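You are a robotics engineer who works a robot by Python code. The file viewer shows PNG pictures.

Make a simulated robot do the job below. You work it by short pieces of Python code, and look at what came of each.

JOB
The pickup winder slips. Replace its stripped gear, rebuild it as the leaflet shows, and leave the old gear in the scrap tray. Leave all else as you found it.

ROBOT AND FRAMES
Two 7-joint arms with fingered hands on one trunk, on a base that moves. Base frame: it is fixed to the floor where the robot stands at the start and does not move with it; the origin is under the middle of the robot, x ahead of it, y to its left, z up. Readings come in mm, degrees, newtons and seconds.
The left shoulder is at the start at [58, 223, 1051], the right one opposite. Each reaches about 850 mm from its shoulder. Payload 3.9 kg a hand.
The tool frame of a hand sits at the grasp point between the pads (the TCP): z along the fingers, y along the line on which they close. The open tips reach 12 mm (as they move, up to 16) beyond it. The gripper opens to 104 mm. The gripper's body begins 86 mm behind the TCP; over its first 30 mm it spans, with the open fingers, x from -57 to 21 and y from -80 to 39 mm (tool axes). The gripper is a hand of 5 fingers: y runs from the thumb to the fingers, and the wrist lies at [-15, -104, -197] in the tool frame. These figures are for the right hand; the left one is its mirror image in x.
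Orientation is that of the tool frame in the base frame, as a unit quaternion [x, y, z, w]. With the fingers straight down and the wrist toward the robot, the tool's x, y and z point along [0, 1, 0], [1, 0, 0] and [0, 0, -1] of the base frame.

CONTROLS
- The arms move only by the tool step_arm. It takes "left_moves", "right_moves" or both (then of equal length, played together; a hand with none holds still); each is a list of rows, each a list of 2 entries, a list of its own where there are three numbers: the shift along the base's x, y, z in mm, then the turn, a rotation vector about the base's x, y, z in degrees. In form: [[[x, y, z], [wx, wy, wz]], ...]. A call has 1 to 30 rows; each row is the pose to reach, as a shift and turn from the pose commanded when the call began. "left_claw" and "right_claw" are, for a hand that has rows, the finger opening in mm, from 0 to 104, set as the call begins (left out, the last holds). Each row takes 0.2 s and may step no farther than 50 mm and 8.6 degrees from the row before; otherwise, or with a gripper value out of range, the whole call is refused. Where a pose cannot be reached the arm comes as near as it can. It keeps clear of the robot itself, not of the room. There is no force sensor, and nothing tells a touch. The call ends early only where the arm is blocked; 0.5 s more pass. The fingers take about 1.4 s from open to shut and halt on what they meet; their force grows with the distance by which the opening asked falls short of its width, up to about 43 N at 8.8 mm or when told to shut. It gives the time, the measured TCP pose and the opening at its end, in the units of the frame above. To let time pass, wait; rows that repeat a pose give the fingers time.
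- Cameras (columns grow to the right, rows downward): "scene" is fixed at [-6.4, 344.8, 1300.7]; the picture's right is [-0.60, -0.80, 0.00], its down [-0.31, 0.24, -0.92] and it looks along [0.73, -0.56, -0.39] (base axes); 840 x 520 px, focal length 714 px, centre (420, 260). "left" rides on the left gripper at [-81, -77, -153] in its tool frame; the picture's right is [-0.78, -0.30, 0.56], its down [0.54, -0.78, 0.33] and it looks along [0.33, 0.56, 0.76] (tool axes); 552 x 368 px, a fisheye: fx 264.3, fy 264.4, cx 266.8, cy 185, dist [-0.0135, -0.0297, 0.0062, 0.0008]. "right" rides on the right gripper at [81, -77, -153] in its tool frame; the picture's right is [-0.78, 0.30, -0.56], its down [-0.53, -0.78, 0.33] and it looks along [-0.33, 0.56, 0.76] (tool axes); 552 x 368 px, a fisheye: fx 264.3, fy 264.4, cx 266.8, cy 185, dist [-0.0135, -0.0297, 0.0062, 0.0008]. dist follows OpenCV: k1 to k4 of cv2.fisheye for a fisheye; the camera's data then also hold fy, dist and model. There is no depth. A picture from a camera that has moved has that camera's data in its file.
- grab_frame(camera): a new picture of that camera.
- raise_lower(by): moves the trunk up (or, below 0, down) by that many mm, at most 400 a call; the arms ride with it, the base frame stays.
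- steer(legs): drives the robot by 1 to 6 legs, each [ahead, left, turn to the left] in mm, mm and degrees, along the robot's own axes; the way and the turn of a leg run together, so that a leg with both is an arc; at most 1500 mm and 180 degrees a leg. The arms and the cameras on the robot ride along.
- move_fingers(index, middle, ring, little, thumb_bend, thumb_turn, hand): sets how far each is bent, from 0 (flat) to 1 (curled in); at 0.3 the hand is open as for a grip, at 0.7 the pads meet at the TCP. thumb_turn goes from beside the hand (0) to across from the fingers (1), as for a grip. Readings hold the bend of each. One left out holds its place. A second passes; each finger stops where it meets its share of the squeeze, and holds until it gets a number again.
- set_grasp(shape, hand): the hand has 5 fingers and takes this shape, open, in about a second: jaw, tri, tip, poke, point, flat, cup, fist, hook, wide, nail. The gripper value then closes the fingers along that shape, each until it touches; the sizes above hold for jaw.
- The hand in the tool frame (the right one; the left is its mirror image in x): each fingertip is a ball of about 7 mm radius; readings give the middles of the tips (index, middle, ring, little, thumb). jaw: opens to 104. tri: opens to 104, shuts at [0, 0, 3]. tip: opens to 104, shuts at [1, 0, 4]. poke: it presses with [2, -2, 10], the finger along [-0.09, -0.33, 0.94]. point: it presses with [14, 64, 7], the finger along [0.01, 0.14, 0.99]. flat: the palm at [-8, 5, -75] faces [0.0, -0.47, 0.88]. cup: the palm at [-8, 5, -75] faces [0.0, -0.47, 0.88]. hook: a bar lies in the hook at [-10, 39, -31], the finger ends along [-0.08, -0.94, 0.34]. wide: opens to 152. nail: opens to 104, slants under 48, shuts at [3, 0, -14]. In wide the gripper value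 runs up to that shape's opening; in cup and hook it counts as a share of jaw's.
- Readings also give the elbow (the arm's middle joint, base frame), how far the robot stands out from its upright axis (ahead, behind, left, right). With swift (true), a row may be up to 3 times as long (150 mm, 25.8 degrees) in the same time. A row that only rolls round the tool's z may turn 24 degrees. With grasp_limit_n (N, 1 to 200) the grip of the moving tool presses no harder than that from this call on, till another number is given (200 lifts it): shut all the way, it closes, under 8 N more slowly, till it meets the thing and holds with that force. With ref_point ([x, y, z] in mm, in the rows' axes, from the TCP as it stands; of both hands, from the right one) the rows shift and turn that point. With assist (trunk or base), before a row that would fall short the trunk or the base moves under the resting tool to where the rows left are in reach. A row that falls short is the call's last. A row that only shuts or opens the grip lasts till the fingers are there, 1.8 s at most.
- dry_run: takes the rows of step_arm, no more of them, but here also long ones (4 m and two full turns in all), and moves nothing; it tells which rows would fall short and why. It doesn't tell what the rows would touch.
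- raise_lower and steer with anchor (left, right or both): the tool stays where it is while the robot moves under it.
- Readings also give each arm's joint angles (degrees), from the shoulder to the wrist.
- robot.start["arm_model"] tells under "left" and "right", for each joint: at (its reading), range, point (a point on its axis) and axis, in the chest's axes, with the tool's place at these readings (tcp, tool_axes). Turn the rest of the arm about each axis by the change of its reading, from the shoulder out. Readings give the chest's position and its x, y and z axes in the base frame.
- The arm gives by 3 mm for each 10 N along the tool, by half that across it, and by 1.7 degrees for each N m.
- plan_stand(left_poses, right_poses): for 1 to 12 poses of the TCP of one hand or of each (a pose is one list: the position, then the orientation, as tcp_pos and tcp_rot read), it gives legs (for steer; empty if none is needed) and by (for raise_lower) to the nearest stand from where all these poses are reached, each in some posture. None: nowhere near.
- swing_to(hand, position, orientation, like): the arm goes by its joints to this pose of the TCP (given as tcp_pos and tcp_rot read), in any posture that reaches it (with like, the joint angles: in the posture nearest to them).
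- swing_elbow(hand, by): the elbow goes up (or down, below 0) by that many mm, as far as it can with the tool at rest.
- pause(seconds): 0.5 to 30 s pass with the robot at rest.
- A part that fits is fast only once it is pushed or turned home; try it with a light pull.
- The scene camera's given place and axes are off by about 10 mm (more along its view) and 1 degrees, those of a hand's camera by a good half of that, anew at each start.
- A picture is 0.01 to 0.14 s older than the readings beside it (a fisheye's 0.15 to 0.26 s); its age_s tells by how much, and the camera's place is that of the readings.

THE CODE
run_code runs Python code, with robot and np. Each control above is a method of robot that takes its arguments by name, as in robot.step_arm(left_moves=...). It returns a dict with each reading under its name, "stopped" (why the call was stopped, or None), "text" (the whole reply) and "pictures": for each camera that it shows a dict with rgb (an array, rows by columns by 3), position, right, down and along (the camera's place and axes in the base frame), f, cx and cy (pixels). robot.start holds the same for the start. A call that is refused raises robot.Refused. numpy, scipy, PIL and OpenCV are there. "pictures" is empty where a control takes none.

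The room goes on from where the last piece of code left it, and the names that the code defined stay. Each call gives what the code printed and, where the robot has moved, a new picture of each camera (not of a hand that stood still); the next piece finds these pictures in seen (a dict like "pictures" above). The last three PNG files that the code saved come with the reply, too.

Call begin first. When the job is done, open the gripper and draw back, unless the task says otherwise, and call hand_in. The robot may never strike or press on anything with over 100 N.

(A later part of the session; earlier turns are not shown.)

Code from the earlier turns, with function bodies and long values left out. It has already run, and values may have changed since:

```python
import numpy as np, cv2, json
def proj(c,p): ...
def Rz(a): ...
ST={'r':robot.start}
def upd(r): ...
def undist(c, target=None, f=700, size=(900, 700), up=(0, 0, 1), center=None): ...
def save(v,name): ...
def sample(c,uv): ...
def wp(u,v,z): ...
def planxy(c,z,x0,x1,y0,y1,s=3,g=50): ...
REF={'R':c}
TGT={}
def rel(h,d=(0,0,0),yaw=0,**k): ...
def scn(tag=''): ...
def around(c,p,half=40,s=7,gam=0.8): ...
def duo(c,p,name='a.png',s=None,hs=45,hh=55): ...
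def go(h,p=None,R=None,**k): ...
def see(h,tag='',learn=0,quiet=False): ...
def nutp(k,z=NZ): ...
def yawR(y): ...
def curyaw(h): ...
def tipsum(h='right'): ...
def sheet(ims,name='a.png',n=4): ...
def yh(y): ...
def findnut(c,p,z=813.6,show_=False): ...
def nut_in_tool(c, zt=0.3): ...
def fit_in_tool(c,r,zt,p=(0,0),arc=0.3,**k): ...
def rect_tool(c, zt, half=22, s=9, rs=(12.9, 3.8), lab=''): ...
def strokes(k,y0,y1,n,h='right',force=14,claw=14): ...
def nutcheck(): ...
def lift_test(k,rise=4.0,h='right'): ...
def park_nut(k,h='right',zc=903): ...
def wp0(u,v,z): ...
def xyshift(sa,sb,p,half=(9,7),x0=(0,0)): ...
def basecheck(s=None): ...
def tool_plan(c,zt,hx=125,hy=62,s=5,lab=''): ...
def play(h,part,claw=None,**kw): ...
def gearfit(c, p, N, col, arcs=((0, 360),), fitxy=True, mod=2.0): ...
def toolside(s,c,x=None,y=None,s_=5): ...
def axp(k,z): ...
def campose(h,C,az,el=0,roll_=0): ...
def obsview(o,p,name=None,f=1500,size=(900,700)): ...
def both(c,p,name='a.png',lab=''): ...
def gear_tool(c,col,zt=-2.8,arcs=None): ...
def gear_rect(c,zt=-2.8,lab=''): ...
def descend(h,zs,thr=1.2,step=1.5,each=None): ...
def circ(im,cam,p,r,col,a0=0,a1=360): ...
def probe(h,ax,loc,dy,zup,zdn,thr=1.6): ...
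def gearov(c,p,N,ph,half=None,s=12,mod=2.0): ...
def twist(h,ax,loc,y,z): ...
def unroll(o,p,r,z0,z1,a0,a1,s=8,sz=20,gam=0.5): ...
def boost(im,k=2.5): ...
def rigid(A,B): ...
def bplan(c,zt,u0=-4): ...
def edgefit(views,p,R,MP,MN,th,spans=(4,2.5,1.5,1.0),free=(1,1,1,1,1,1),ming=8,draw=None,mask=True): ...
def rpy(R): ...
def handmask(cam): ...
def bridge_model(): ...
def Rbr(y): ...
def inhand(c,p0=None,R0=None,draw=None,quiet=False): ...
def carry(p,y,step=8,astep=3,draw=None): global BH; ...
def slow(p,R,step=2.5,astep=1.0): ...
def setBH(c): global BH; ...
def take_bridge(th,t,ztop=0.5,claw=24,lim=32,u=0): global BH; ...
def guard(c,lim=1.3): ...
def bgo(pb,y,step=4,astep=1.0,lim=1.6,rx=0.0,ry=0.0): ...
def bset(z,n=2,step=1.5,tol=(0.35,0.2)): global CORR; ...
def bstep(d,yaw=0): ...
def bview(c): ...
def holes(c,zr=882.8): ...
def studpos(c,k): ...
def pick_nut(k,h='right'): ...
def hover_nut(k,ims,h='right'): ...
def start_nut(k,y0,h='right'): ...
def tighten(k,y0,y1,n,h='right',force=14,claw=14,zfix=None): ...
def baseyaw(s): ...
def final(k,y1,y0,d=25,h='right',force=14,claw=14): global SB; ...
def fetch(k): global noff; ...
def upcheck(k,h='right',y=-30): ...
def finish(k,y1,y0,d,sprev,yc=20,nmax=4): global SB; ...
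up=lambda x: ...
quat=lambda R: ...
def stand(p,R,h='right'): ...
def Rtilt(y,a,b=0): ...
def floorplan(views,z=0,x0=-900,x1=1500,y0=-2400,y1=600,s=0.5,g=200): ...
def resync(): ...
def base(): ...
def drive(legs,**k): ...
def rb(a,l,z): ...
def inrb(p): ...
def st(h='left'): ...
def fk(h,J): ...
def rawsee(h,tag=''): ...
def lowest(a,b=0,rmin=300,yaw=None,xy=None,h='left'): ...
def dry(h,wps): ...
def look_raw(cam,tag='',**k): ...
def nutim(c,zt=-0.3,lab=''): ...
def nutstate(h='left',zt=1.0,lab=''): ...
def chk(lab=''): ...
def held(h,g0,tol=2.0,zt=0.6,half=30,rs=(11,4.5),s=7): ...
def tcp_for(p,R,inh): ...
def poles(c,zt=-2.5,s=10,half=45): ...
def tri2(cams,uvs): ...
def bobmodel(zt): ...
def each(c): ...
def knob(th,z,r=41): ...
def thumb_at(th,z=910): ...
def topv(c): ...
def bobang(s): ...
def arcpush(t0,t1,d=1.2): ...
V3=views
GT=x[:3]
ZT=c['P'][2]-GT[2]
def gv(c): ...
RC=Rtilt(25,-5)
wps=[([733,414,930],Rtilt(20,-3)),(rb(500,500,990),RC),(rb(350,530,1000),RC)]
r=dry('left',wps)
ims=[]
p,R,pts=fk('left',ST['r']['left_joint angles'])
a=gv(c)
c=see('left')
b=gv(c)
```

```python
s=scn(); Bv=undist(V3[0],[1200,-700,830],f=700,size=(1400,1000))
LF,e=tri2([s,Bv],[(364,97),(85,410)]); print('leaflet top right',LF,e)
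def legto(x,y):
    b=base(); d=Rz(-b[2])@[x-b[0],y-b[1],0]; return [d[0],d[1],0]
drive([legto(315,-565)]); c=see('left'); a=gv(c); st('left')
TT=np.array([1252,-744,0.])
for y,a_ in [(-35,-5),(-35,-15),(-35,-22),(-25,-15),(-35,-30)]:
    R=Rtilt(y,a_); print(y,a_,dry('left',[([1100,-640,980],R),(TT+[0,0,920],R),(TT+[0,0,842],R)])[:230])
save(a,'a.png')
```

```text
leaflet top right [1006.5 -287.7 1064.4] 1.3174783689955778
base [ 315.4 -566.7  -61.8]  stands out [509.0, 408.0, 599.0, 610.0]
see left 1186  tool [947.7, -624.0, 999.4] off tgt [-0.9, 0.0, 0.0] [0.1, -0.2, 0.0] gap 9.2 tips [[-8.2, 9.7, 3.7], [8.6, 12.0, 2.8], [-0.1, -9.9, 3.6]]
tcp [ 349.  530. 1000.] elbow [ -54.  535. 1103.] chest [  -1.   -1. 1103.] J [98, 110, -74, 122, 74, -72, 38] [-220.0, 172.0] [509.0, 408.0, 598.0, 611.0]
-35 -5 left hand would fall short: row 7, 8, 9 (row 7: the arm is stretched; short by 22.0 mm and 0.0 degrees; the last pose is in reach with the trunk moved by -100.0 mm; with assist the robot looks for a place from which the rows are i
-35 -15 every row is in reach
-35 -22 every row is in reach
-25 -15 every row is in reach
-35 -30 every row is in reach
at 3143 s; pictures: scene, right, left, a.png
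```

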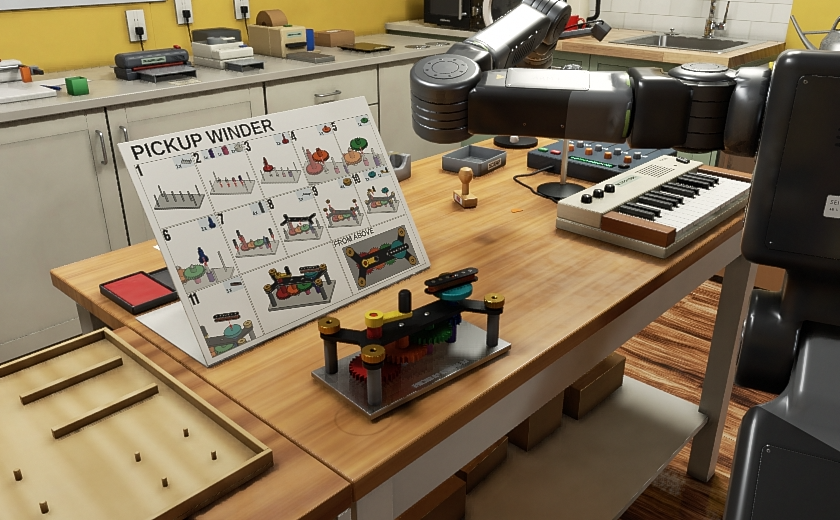

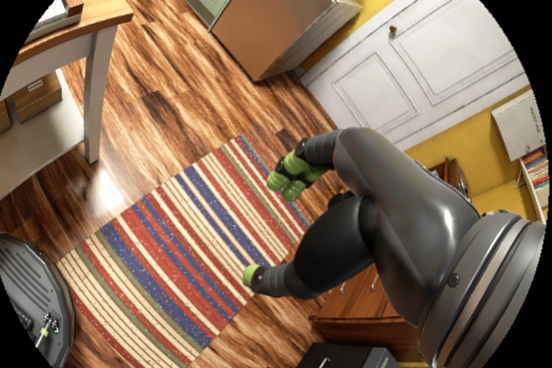

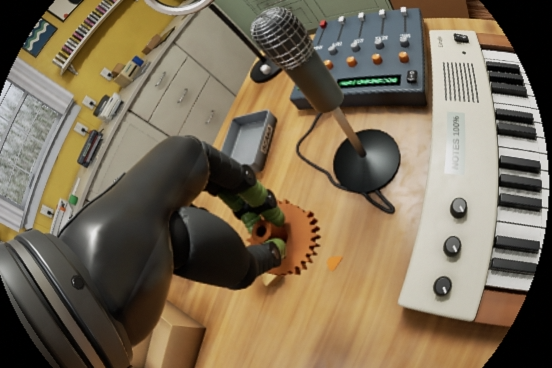

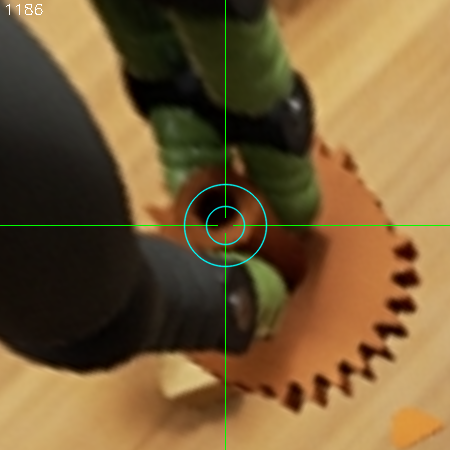

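```python
def segdist(a,b,p0,p1,n=30):
    A=a+(b-a)*np.linspace(0,1,n)[:,None]; B=p0+(p1-p0)*np.linspace(0,1,n)[:,None]; return np.linalg.norm(A[:,None]-B[None],axis=2).min()
def clear(c):
    p,R,pts=fk('left',ST['r']['left_joint angles']); segs=[(pts[1],pts[3]),(pts[3],pts[5]),(pts[5],p),(c['position'],pts[6])]
    obs={'mic':(np.array([1009,-784,800.]),np.array([1009,-784,1050.])),'stamp':(np.array([1076,-570,800.]),np.array([1076,-570,866.])),'leaflet':(np.array([858,-312,800.]),LF),'ring':(np.array([1370,-985,800.]),np.array([1370,-985,1300.]))}
    return {k:[round(segdist(a,b,*v)) for a,b in segs] for k,v in obs.items()}
RD=Rtilt(-35,-15)
wps=[([1050,-610,1000],Rtilt(-35,-10)),([1130,-635,990],RD),([1200,-690,960],RD)]
r=dry('left',wps); print(r); assert 'every row' in r
for p,R in wps:
    go('left',p,R,step=8,astep=1); c=see('left'); assert abs(ST['r']['left_finger_gap']-8.6)<2.5; cl=clear(c); print(cl, np.round(ST['r']['left_elbow']))
    assert min(min(v) for v in cl.values())>95
st('left')
save(planxy(c,835,1130,1400,-900,-600,s=3,g=50),'a.png')
```

```text
every row is in reach
see left 1187  tool [1048.4, -610.3, 1000.3] off tgt [-1.6, -0.3, 0.3] [0.1, -0.5, 0.1] gap 9.2 tips [[-8.2, 9.7, 3.7], [8.6, 12.0, 2.8], [-0.1, -9.9, 3.6]]
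{'mic': [538, 302, 179, 208], 'stamp': [484, 342, 144, 293], 'leaflet': [223, 197, 263, 266], 'ring': [926, 634, 496, 582]} [ 775. -278. 1108.]
see left 1188  tool [1127.7, -635.0, 990.5] off tgt [-2.3, -0.0, 0.5] [0.3, -0.1, -0.1] gap 9.2 tips [[-8.2, 9.7, 3.7], [8.6, 12.0, 2.8], [-0.1, -9.9, 3.6]]
{'mic': [506, 271, 190, 164], 'stamp': [441, 298, 149, 257], 'leaflet': [197, 175, 263, 280], 'ring': [875, 577, 428, 516]} [ 805. -320. 1108.]
see left 1189  tool [1197.7, -690.7, 960.1] off tgt [-2.3, -0.7, 0.1] [0.3, -0.1, -0.1] gap 9.2 tips [[-8.2, 9.7, 3.7], [8.6, 12.0, 2.8], [-0.1, -9.9, 3.6]]
{'mic': [418, 221, 195, 112], 'stamp': [368, 257, 190, 234], 'leaflet': [192, 189, 317, 346], 'ring': [785, 490, 343, 427]} [ 845. -403. 1099.]
tcp [526. 720. 960.] elbow [ 106.  544. 1099.] chest [   0.   -0. 1104.] J [90, 82, -78, 62, 78, -44, 10] [-220.0, 172.0] [565.0, 407.0, 777.0, 610.0]
at 3154 s; pictures: scene, left, a.png
```

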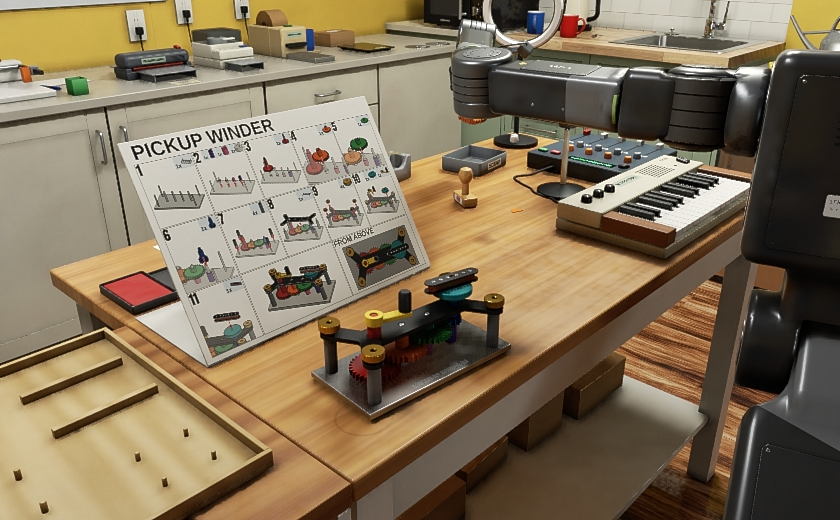

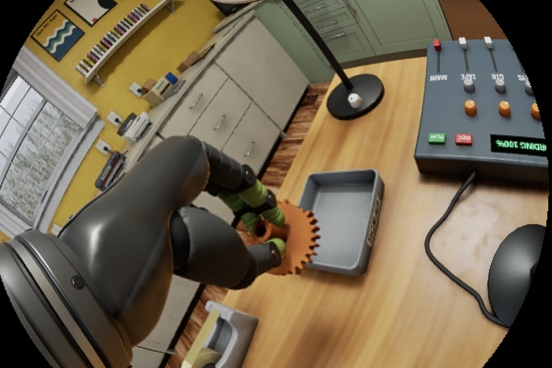

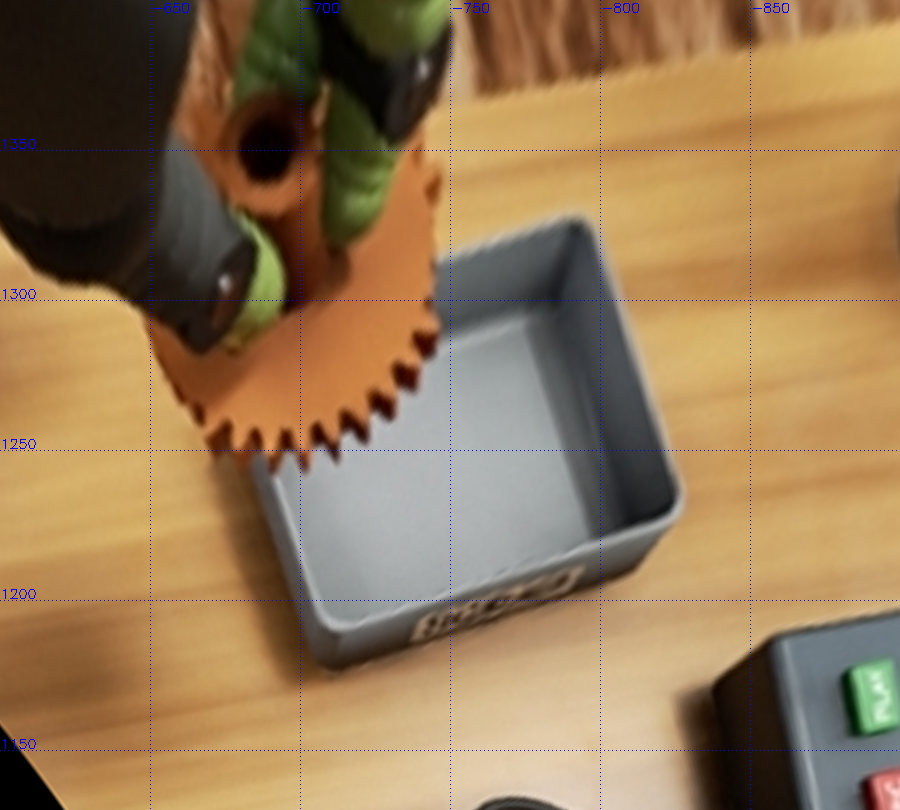

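```python
TT=np.array([1252,-746,0.])
r=dry('left',[(TT+[0,0,915],RD),(TT+[0,0,836],RD)]); print(r); assert 'every row' in r
for z in [915,880]:
    go('left',TT+[0,0,z],RD,step=6); c=see('left',learn=0.6); assert abs(ST['r']['left_finger_gap']-8.6)<2.5; cl=clear(c); print(cl); assert min(min(v) for v in cl.values())>90
go('left',TT+[0,0,862],RD,step=4); c=see('left',learn=0.5); print(clear(c)); st('left')
save(planxy(c,835,1160,1360,-860,-640,s=4,g=50),'b.png'); s=duo(c,[1260,-751,835],hs=50,hh=110)
```

```text
every row is in reach
see left 1190  tool [1250.8, -745.6, 915.3] off tgt [-1.2, 0.4, 0.3] [0.2, -0.0, -0.1] gap 8.7 tips [[-9.9, 9.8, 3.1], [8.6, 12.0, 2.8], [-0.1, -9.9, 3.6]]
{'mic': [307, 182, 190, 110], 'stamp': [311, 219, 214, 226], 'leaflet': [265, 265, 379, 415], 'ring': [692, 415, 270, 351]}
see left 1191  tool [1250.7, -746.1, 880.3] off tgt [-1.3, -0.1, 0.3] [0.2, -0.0, -0.1] gap 8.7 tips [[-9.9, 9.8, 3.1], [8.6, 12.0, 2.8], [-0.1, -9.9, 3.6]]
{'mic': [300, 178, 188, 110], 'stamp': [300, 190, 191, 199], 'leaflet': [267, 266, 380, 419], 'ring': [689, 414, 269, 351]}
see left 1192  tool [1251.4, -745.6, 862.3] off tgt [-0.6, 0.4, 0.3] [0.0, -0.3, -0.0] gap 8.6 tips [[-9.7, 11.4, 3.8], [10.5, 12.0, 3.4], [-0.4, -11.6, 3.1]]
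{'mic': [296, 178, 189, 110], 'stamp': [294, 173, 178, 186], 'leaflet': [269, 269, 380, 420], 'ring': [686, 415, 269, 351]}
tcp [599. 741. 862.] elbow [ 226.  492. 1058.] chest [   1.    0. 1101.] J [82, 58, -75, 22, 98, -33, -18] [-220.0, 172.0] [638.0, 408.0, 798.0, 611.0]
at 3163 s; pictures: scene, left, b.png, a.png
```

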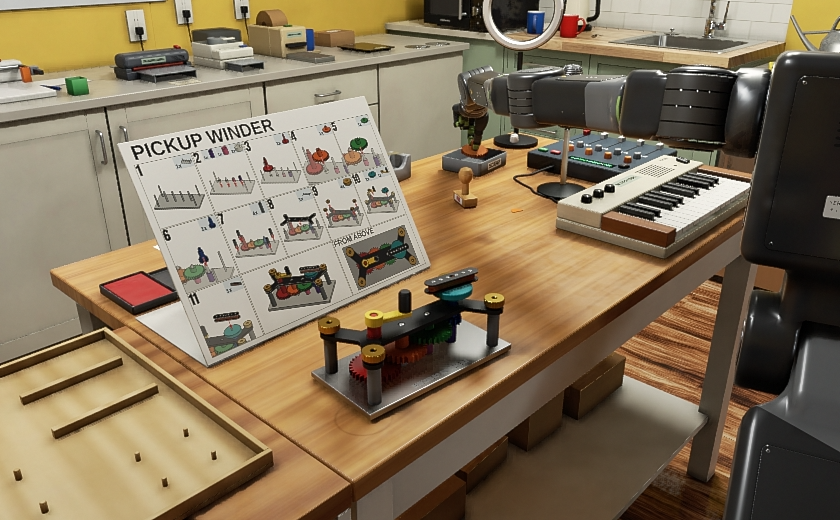

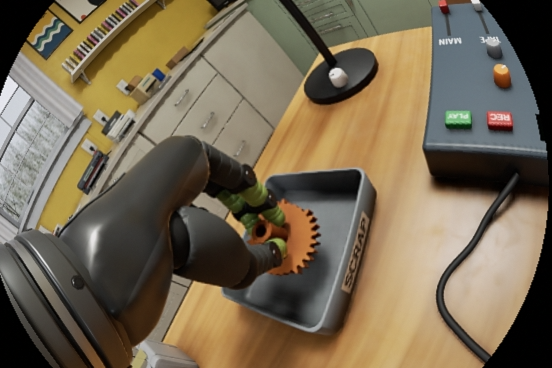

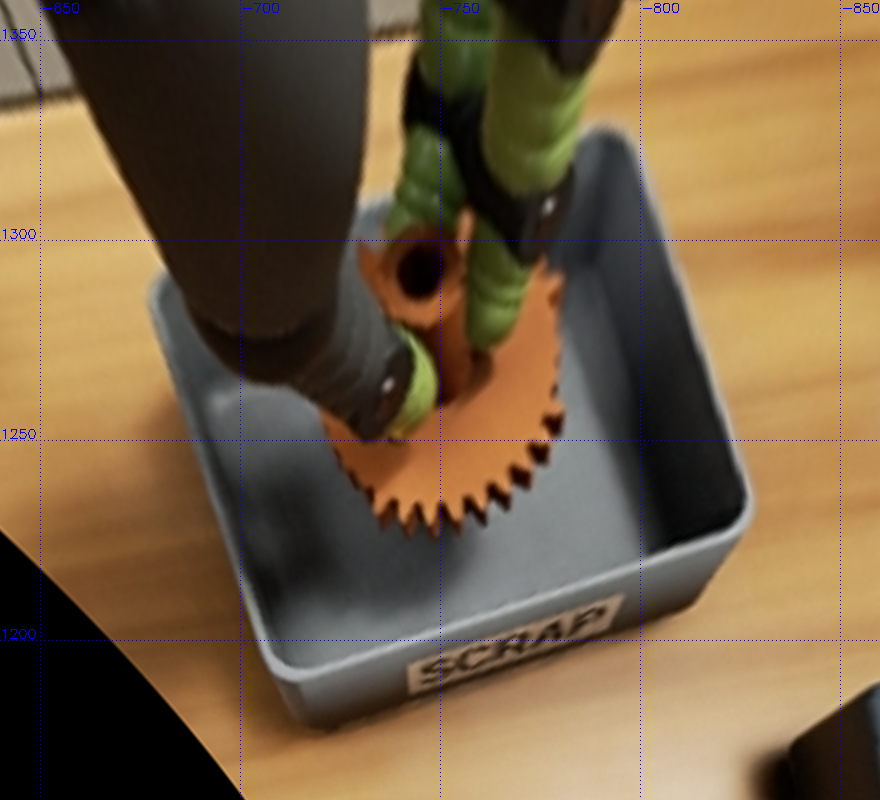

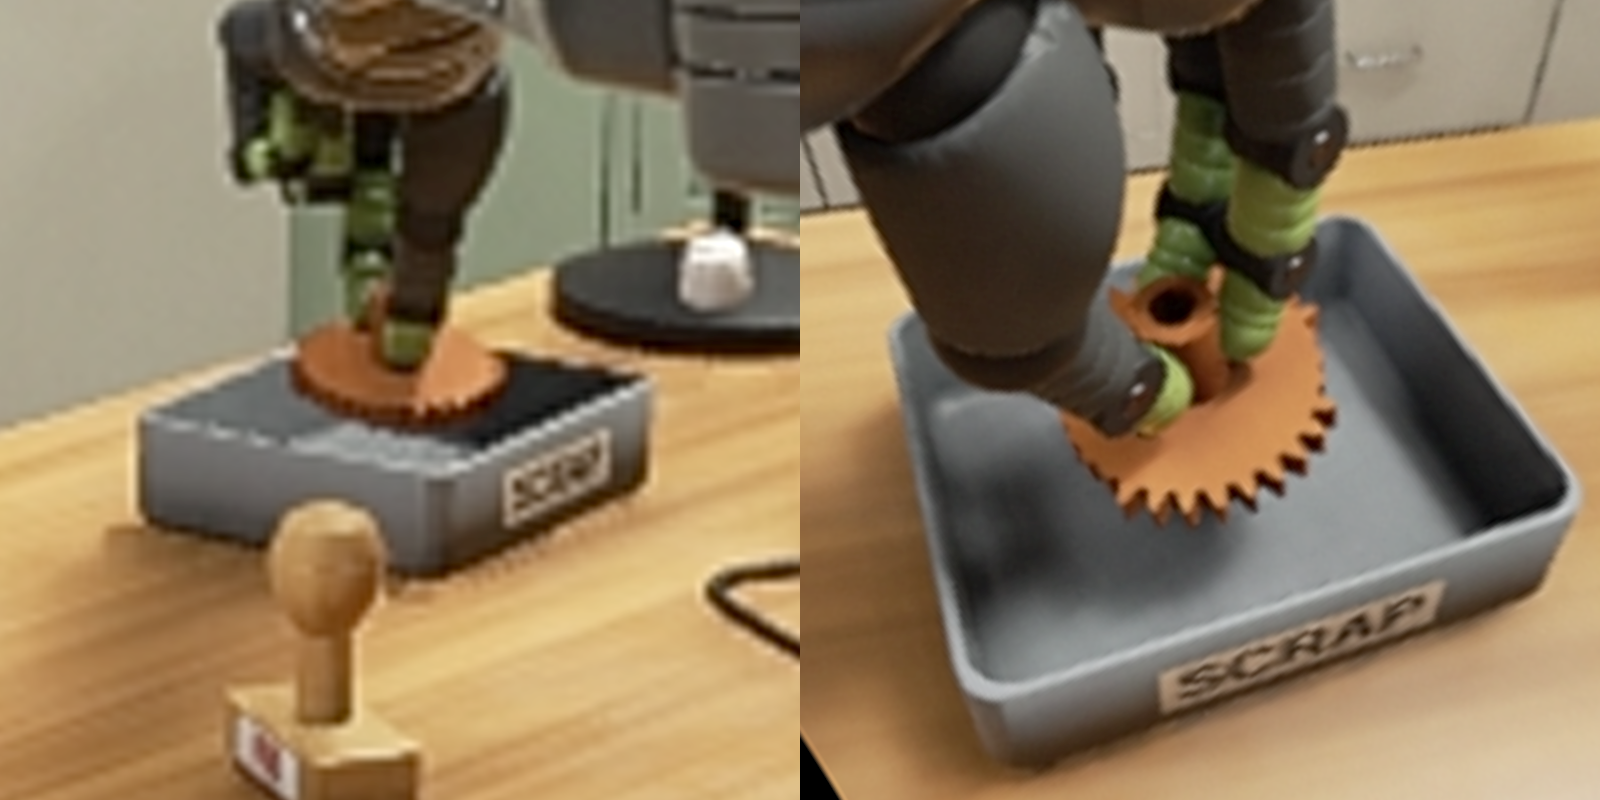

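```python
ims=[]
o,c=descend('left',[853,847,844,842,840.5,839],thr=1.2,step=2.5,each=lambda c:ims.append(rect_tool(c,ZT,half=45,s=4,rs=(8.2,3.8))))
st('left'); sheet(ims,'b.png',n=3); s=duo(c,[1260,-751,825],hs=50,hh=110)
```

```text
z 853: [-0.0, 0.0, -0.1]; z 847: [0.6, -0.0, -0.7]; z 844: [0.3, -0.3, -0.0]; z 842: [0.7, -0.8, -0.1]; z 840.5: [0.1, -0.6, -0.3]; z 839: [0.4, -0.4, 0.2]; 
tcp [601. 741. 840.] elbow [ 248.  471. 1049.] chest [   1.    1. 1104.] J [80, 53, -71, 12, 104, -33, -29] [-220.0, 172.0] [638.0, 407.0, 799.0, 611.0]
at 3171 s; pictures: scene, left, b.png, a.png
```

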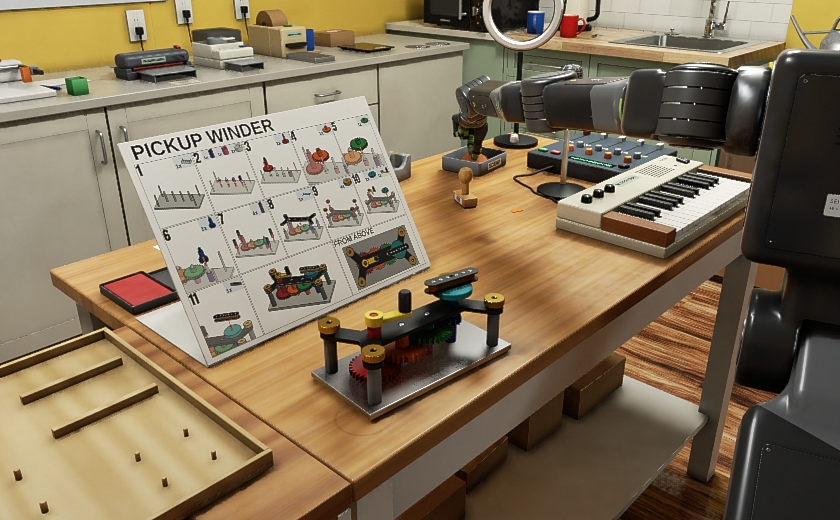

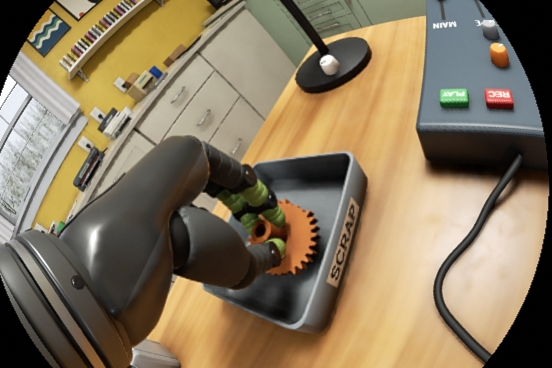

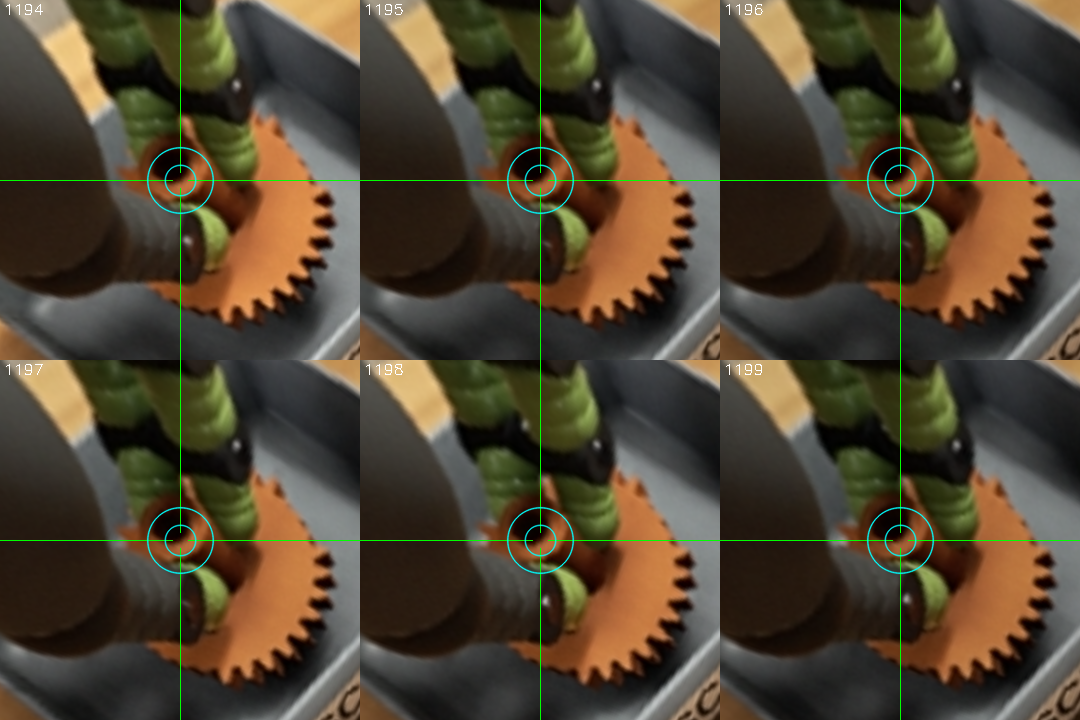

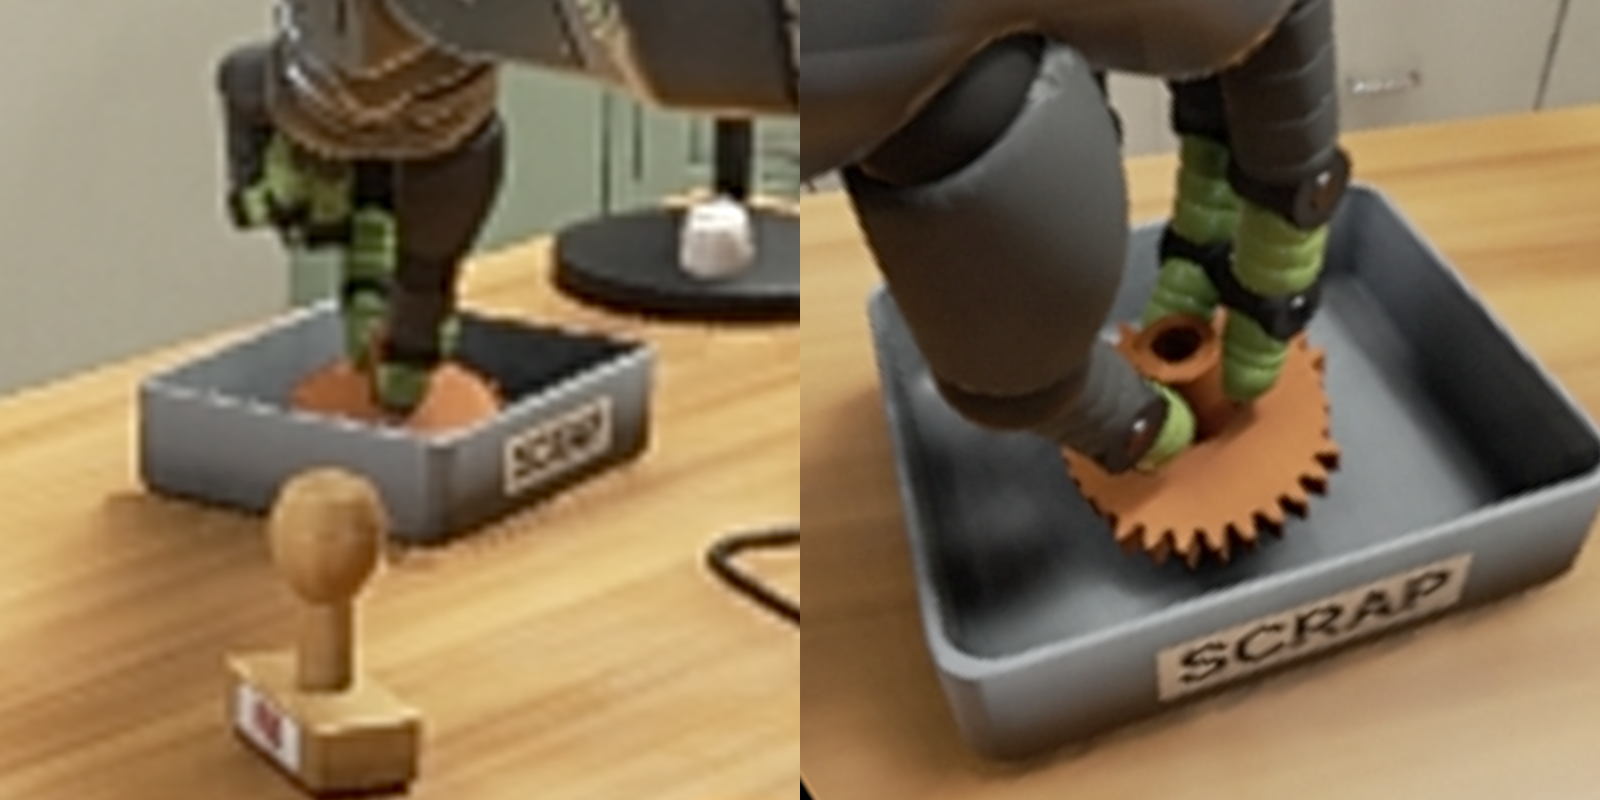

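```python
o,c=descend('left',[837.6,836.5],thr=0.8,step=1.5)
go('left',claw=20); go('left',claw=36); c=see('left'); a=obsview(c,[1260,-751,820],f=900,size=(700,700))
go('left',TT+[0,0,880],step=5); go('left',TT+[-25,20,925],step=8); c=see('left'); print(clear(c))
b=obsview(c,[1260,-751,820],f=1100,size=(700,700)); save(np.hstack([a,b]),'a.png')
```

```text
z 837.6: [0.3, -0.4, 1.2]; CONTACT
see left 1202  tool [1252.2, -746.2, 837.1] off tgt [0.2, -0.2, -0.5] [-0.4, -0.0, -0.0] gap 36.8 tips [[-8.9, 25.6, 4.0], [8.1, 24.6, 3.1], [-0.6, -26.5, 3.0]]
see left 1203  tool [1226.6, -724.8, 925.2] off tgt [-0.4, 1.2, 0.2] [-0.3, 0.0, -0.1] gap 36.7 tips [[-8.9, 25.6, 4.0], [8.1, 24.6, 3.1], [-0.6, -26.5, 3.0]]
{'mic': [362, 196, 190, 99], 'stamp': [332, 225, 199, 218], 'leaflet': [218, 218, 352, 387], 'ring': [735, 445, 298, 383]}
at 3179 s; pictures: scene, left, a.png
```

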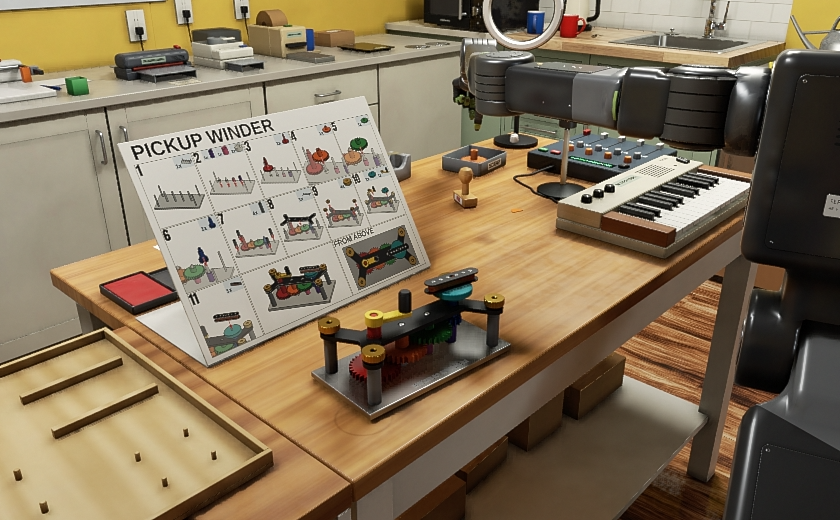

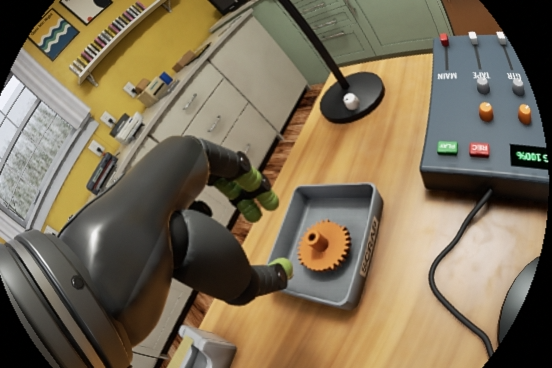

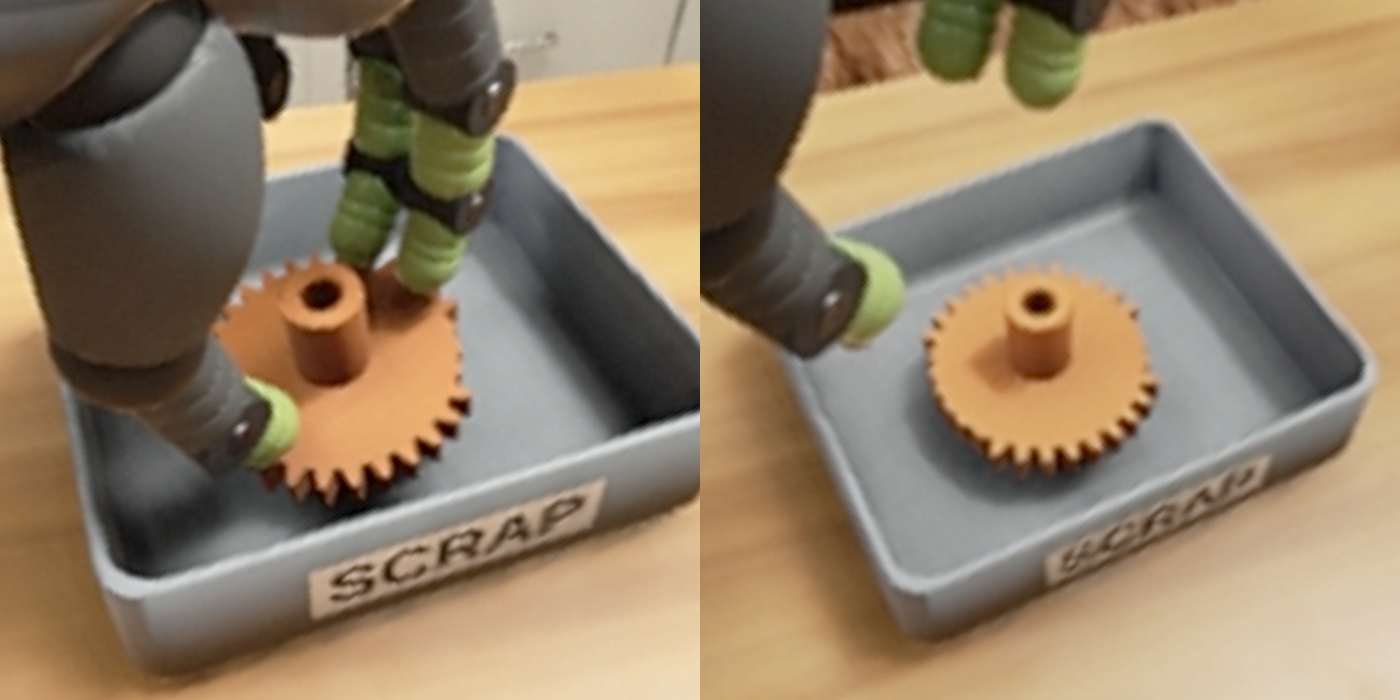

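```python
wps=[([1200,-685,965],RD),([1130,-630,992],RD),([1050,-610,1000],Rtilt(-35,-10)),([948,-622,1002],Rtilt(-37,-5))]
r=dry('left',wps); print(r); assert 'every row' in r
for p,R in wps:
    go('left',p,R,step=14,astep=2); c=see('left',quiet=True); cl=clear(c); print({k:min(v) for k,v in cl.items()}); assert min(min(v) for v in cl.values())>90
drive([legto(100,-600)]); st('left')
```

```text
every row is in reach
{'mic': 119, 'stamp': 192, 'leaflet': 189, 'ring': 345}
{'mic': 171, 'stamp': 149, 'leaflet': 172, 'ring': 431}
{'mic': 182, 'stamp': 142, 'leaflet': 193, 'ring': 495}
{'mic': 174, 'stamp': 194, 'leaflet': 224, 'ring': 557}
base [  99.  -603.2  -62.1]  stands out [509.0, 409.0, 597.0, 612.0]
tcp [ 342.  533. 1002.] elbow [ -56.  536. 1101.] chest [  -1.    0. 1102.] J [97, 110, -72, 121, 74, -72, 38] [-218.0, 173.0] [509.0, 409.0, 597.0, 612.0]
at 3192 s; pictures: scene, right, left
```

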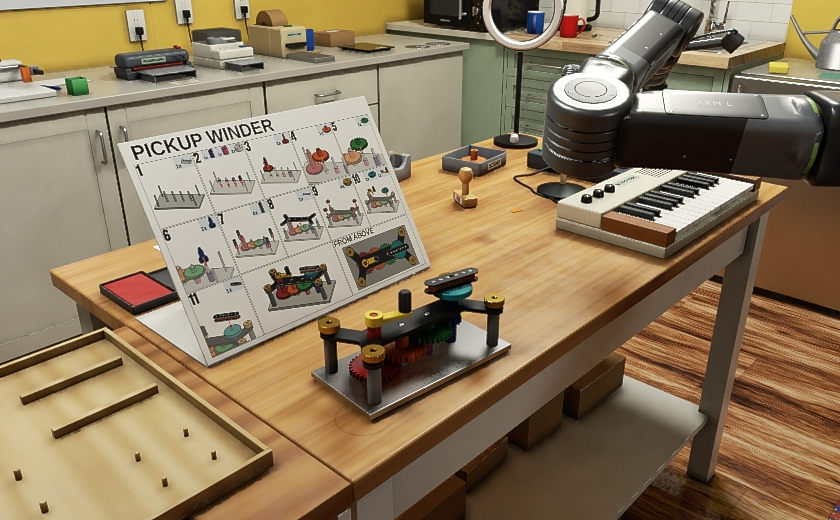

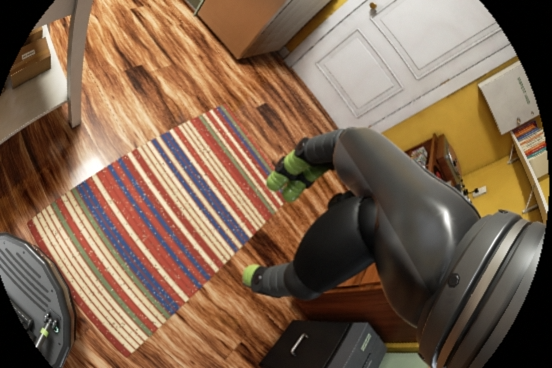

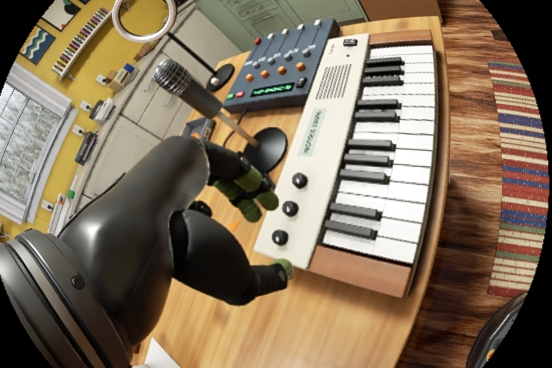

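```python
drive([[0,0,62]]); drive([legto(0,0)])
s=scn(); a=np.asarray(s['rgb']).astype(float); b=np.asarray(robot.start['pictures']['scene']['rgb']).astype(float)
d=np.clip(np.abs(cv2.GaussianBlur(a,(0,0),0.7)-cv2.GaussianBlur(b,(0,0),0.7))*3,0,255).astype(np.uint8)
save(np.vstack([np.hstack([a,b]).astype(np.uint8),np.hstack([d,d*0])]),'a.png')
print({k:(v['cam'],np.round(v['position']).tolist()) for k,v in REF.items()}); st('right')
```

```text
base [  98.4 -599.2    0.4]  stands out [509.0, 408.0, 598.0, 611.0]
base [ 0.8 -4.3  0.6]  stands out [509.0, 409.0, 598.0, 610.0]
{'R': ('right', [475.0, -185.0, 890.0]), 'L': ('right', [470.0, -95.0, 891.0]), 'scene': ('scene', [1.0, 340.0, 1294.0]), 'bob': ('right', [552.0, -108.0, 1057.0]), 'bob_up': ('right', [553.0, -107.0, 1101.0]), 'bob_tab': ('right', [564.0, -435.0, 985.0]), 'plat': ('right', [552.0, -110.0, 1044.0]), 'plat_up': ('right', [551.0, -108.0, 1091.0]), 'plat_tab': ('right', [584.0, -346.0, 996.0]), 'crank': ('right', [540.0, 19.0, 1045.0]), 'crank_up': ('right', [540.0, 19.0, 1096.0]), 'crank_tab': ('right', [629.0, -231.0, 1081.0]), 'scene2': ('scene', [1.0, 340.0, 1293.0]), 'bridge': ('right', [547.0, -44.0, 1019.0]), 'open': ('scene', [1.0, 340.0, 1293.0]), 'green': ('left', [571.0, -226.0, 999.0]), 'green_tab_grip': ('left', [572.0, 313.0, 975.0]), 'green_tab': ('left', [572.0, 313.0, 1004.0]), 'old': ('left', [567.0, -184.0, 990.0]), 'new': ('left', [624.0, 240.0, 976.0]), 'before_drive': ('scene', [1.0, 340.0, 1293.0])}
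tcp [ 436. -338. 1012.] elbow [ 109. -542. 1118.] chest [  -2.    3. 1103.] J [111, 81, -84, 121, 82, -76, 36] [-218.0, 173.0] [509.0, 409.0, 598.0, 610.0]
at 3199 s; pictures: scene, right, left, a.png
```

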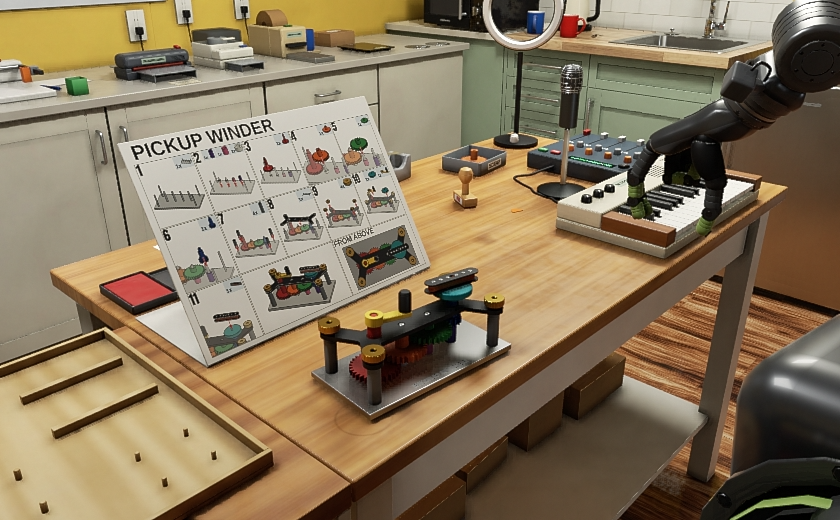

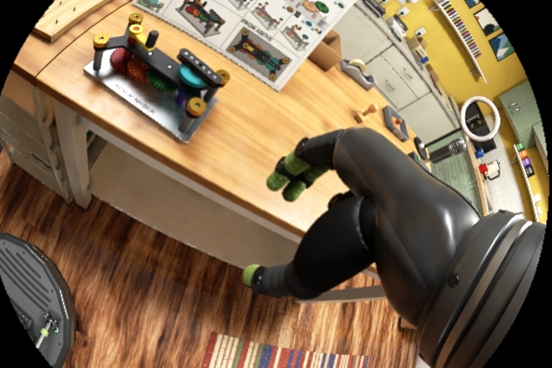

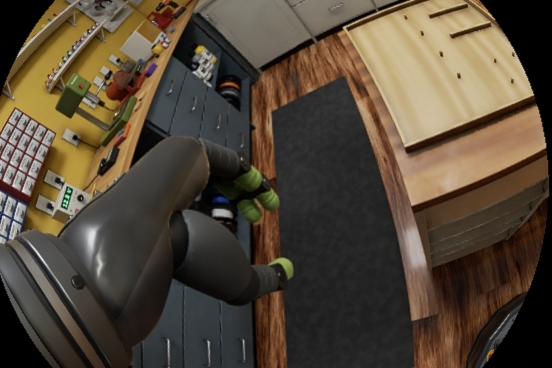

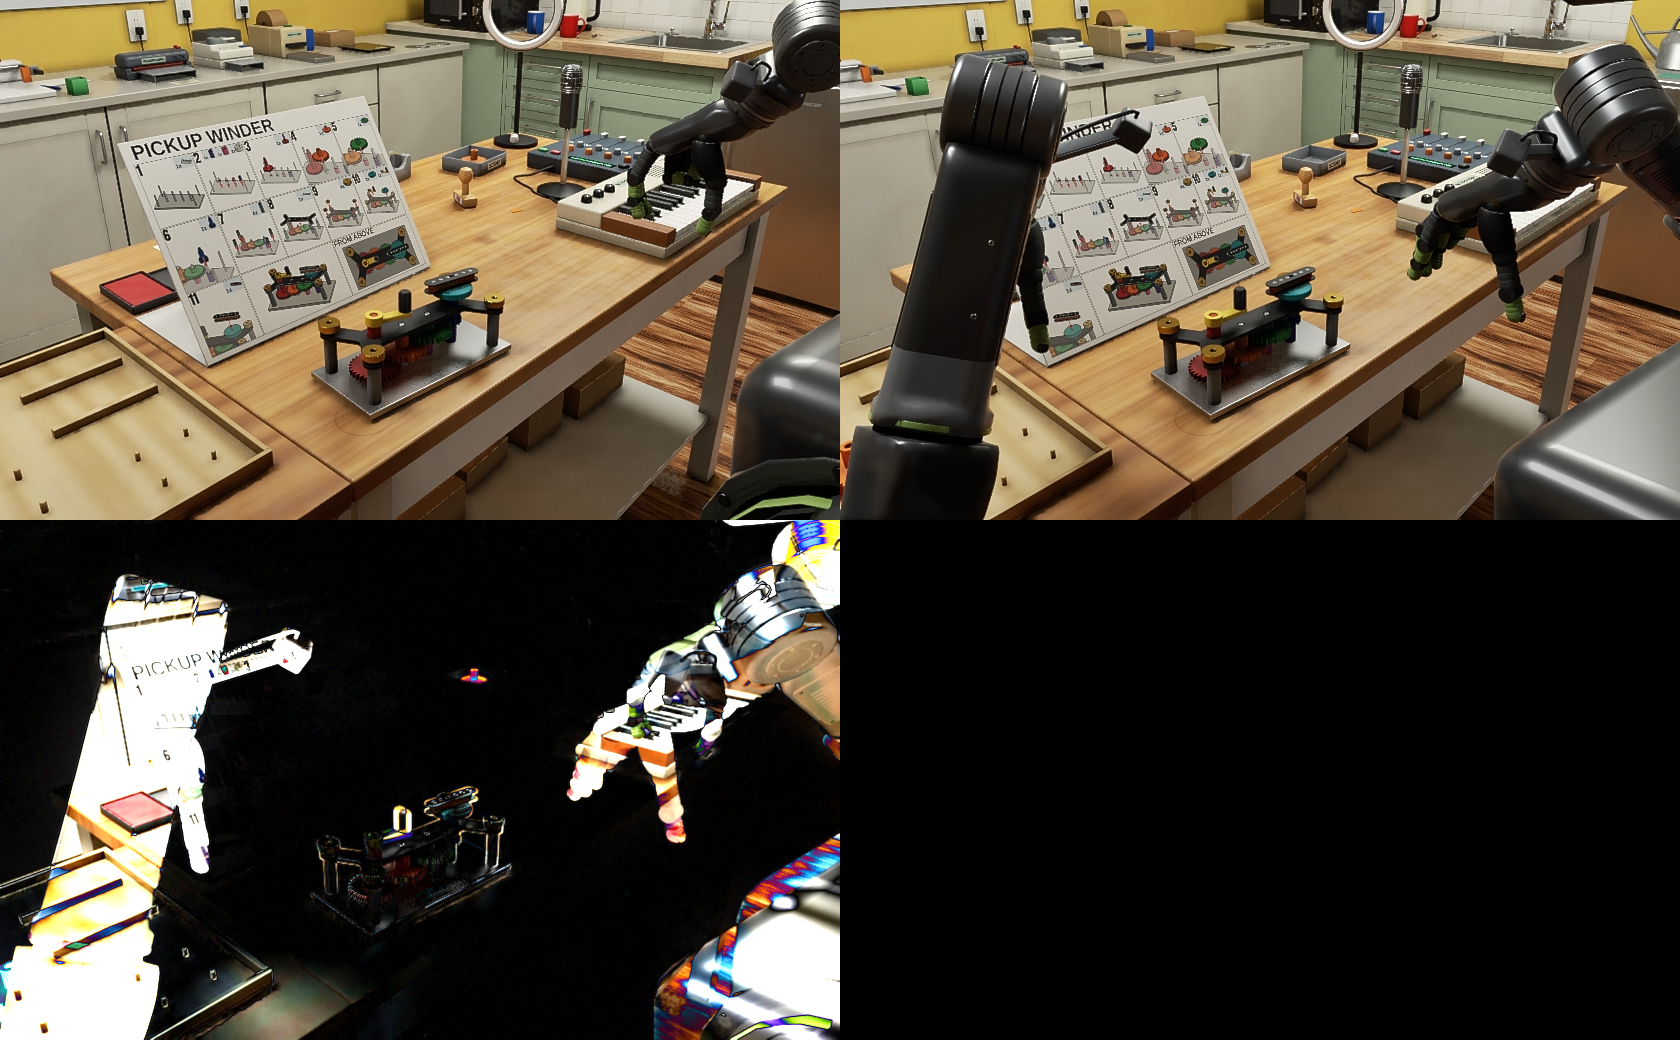

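```python
def shift2(sa,sb,p,half):
    u,v=proj(sa,p); U,Vv=np.meshgrid(np.arange(-half[0],half[0]+.1,0.5),np.arange(-half[1],half[1]+.1,0.5)); uv=np.c_[U.ravel()+u,Vv.ravel()+v]
    A=sample(sa,uv).ravel(); best=(-2,None)
    for du in np.arange(-2.5,2.51,0.1):
        for dv in np.arange(-2.5,2.51,0.1):
            r=np.corrcoef(A,sample(sb,uv+[du,dv]).ravel())[0,1]
            if r>best[0]: best=(r,np.array([du,dv]))
    return best[1],best[0]
r0=REF['scene']
for k in ['nFL','nBL','nFR']:
    d1,c1=shift2(r0,s,nutp(k,878),(13,8)); d2,c2=shift2(r0,s,nutp(k,812),(10,7)); kk=(proj(s,nutp(k,879))-proj(s,nutp(k,878)))[1]
    print(k,'nut',np.round(d1,2),round(c1,2),'foot',np.round(d2,2),round(c2,2),'height diff mm',round((d1[1]-d2[1])/kk,2))
R=yawR(20); wps=[([520,-260,1000],R),([540,-170,960],Rtilt(15,-15))]
r=dry('right',wps); print(r); assert 'every row' in r
for p,R in wps: go('right',p,R,step=20,astep=5)
c=see('right'); save(obsview(c,wp(0,0,860),f=1500,size=(1500,950)),'a.png')
a=around(s,wp(0,0,865),115,6); b=around(r0,wp(0,0,865),115,6); save(np.vstack([a[250:1180],b[250:1180]]),'b.png')
```

```text
nFL nut [ 0.2 -0.1] 0.97 foot [ 0.3 -0.1] 0.98 height diff mm -0.0
nBL nut [ 0.5 -0.2] 0.98 foot [ 0.5 -0.3] 0.99 height diff mm -0.14
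nFR nut [0.9 0.3] 0.98 foot [0.9 0.5] 0.99 height diff mm 0.29
every row is in reach
see right 1209  tool [541.6, -170.9, 959.7] off tgt [1.6, -0.9, -0.3] [-0.0, 0.3, 0.2] gap 57.7 tips [[7.5, 36.1, 4.4], [-9.2, 37.3, 4.3], [-1.8, -36.9, 2.7]]
at 3204 s; pictures: scene, right, a.png, b.png
```

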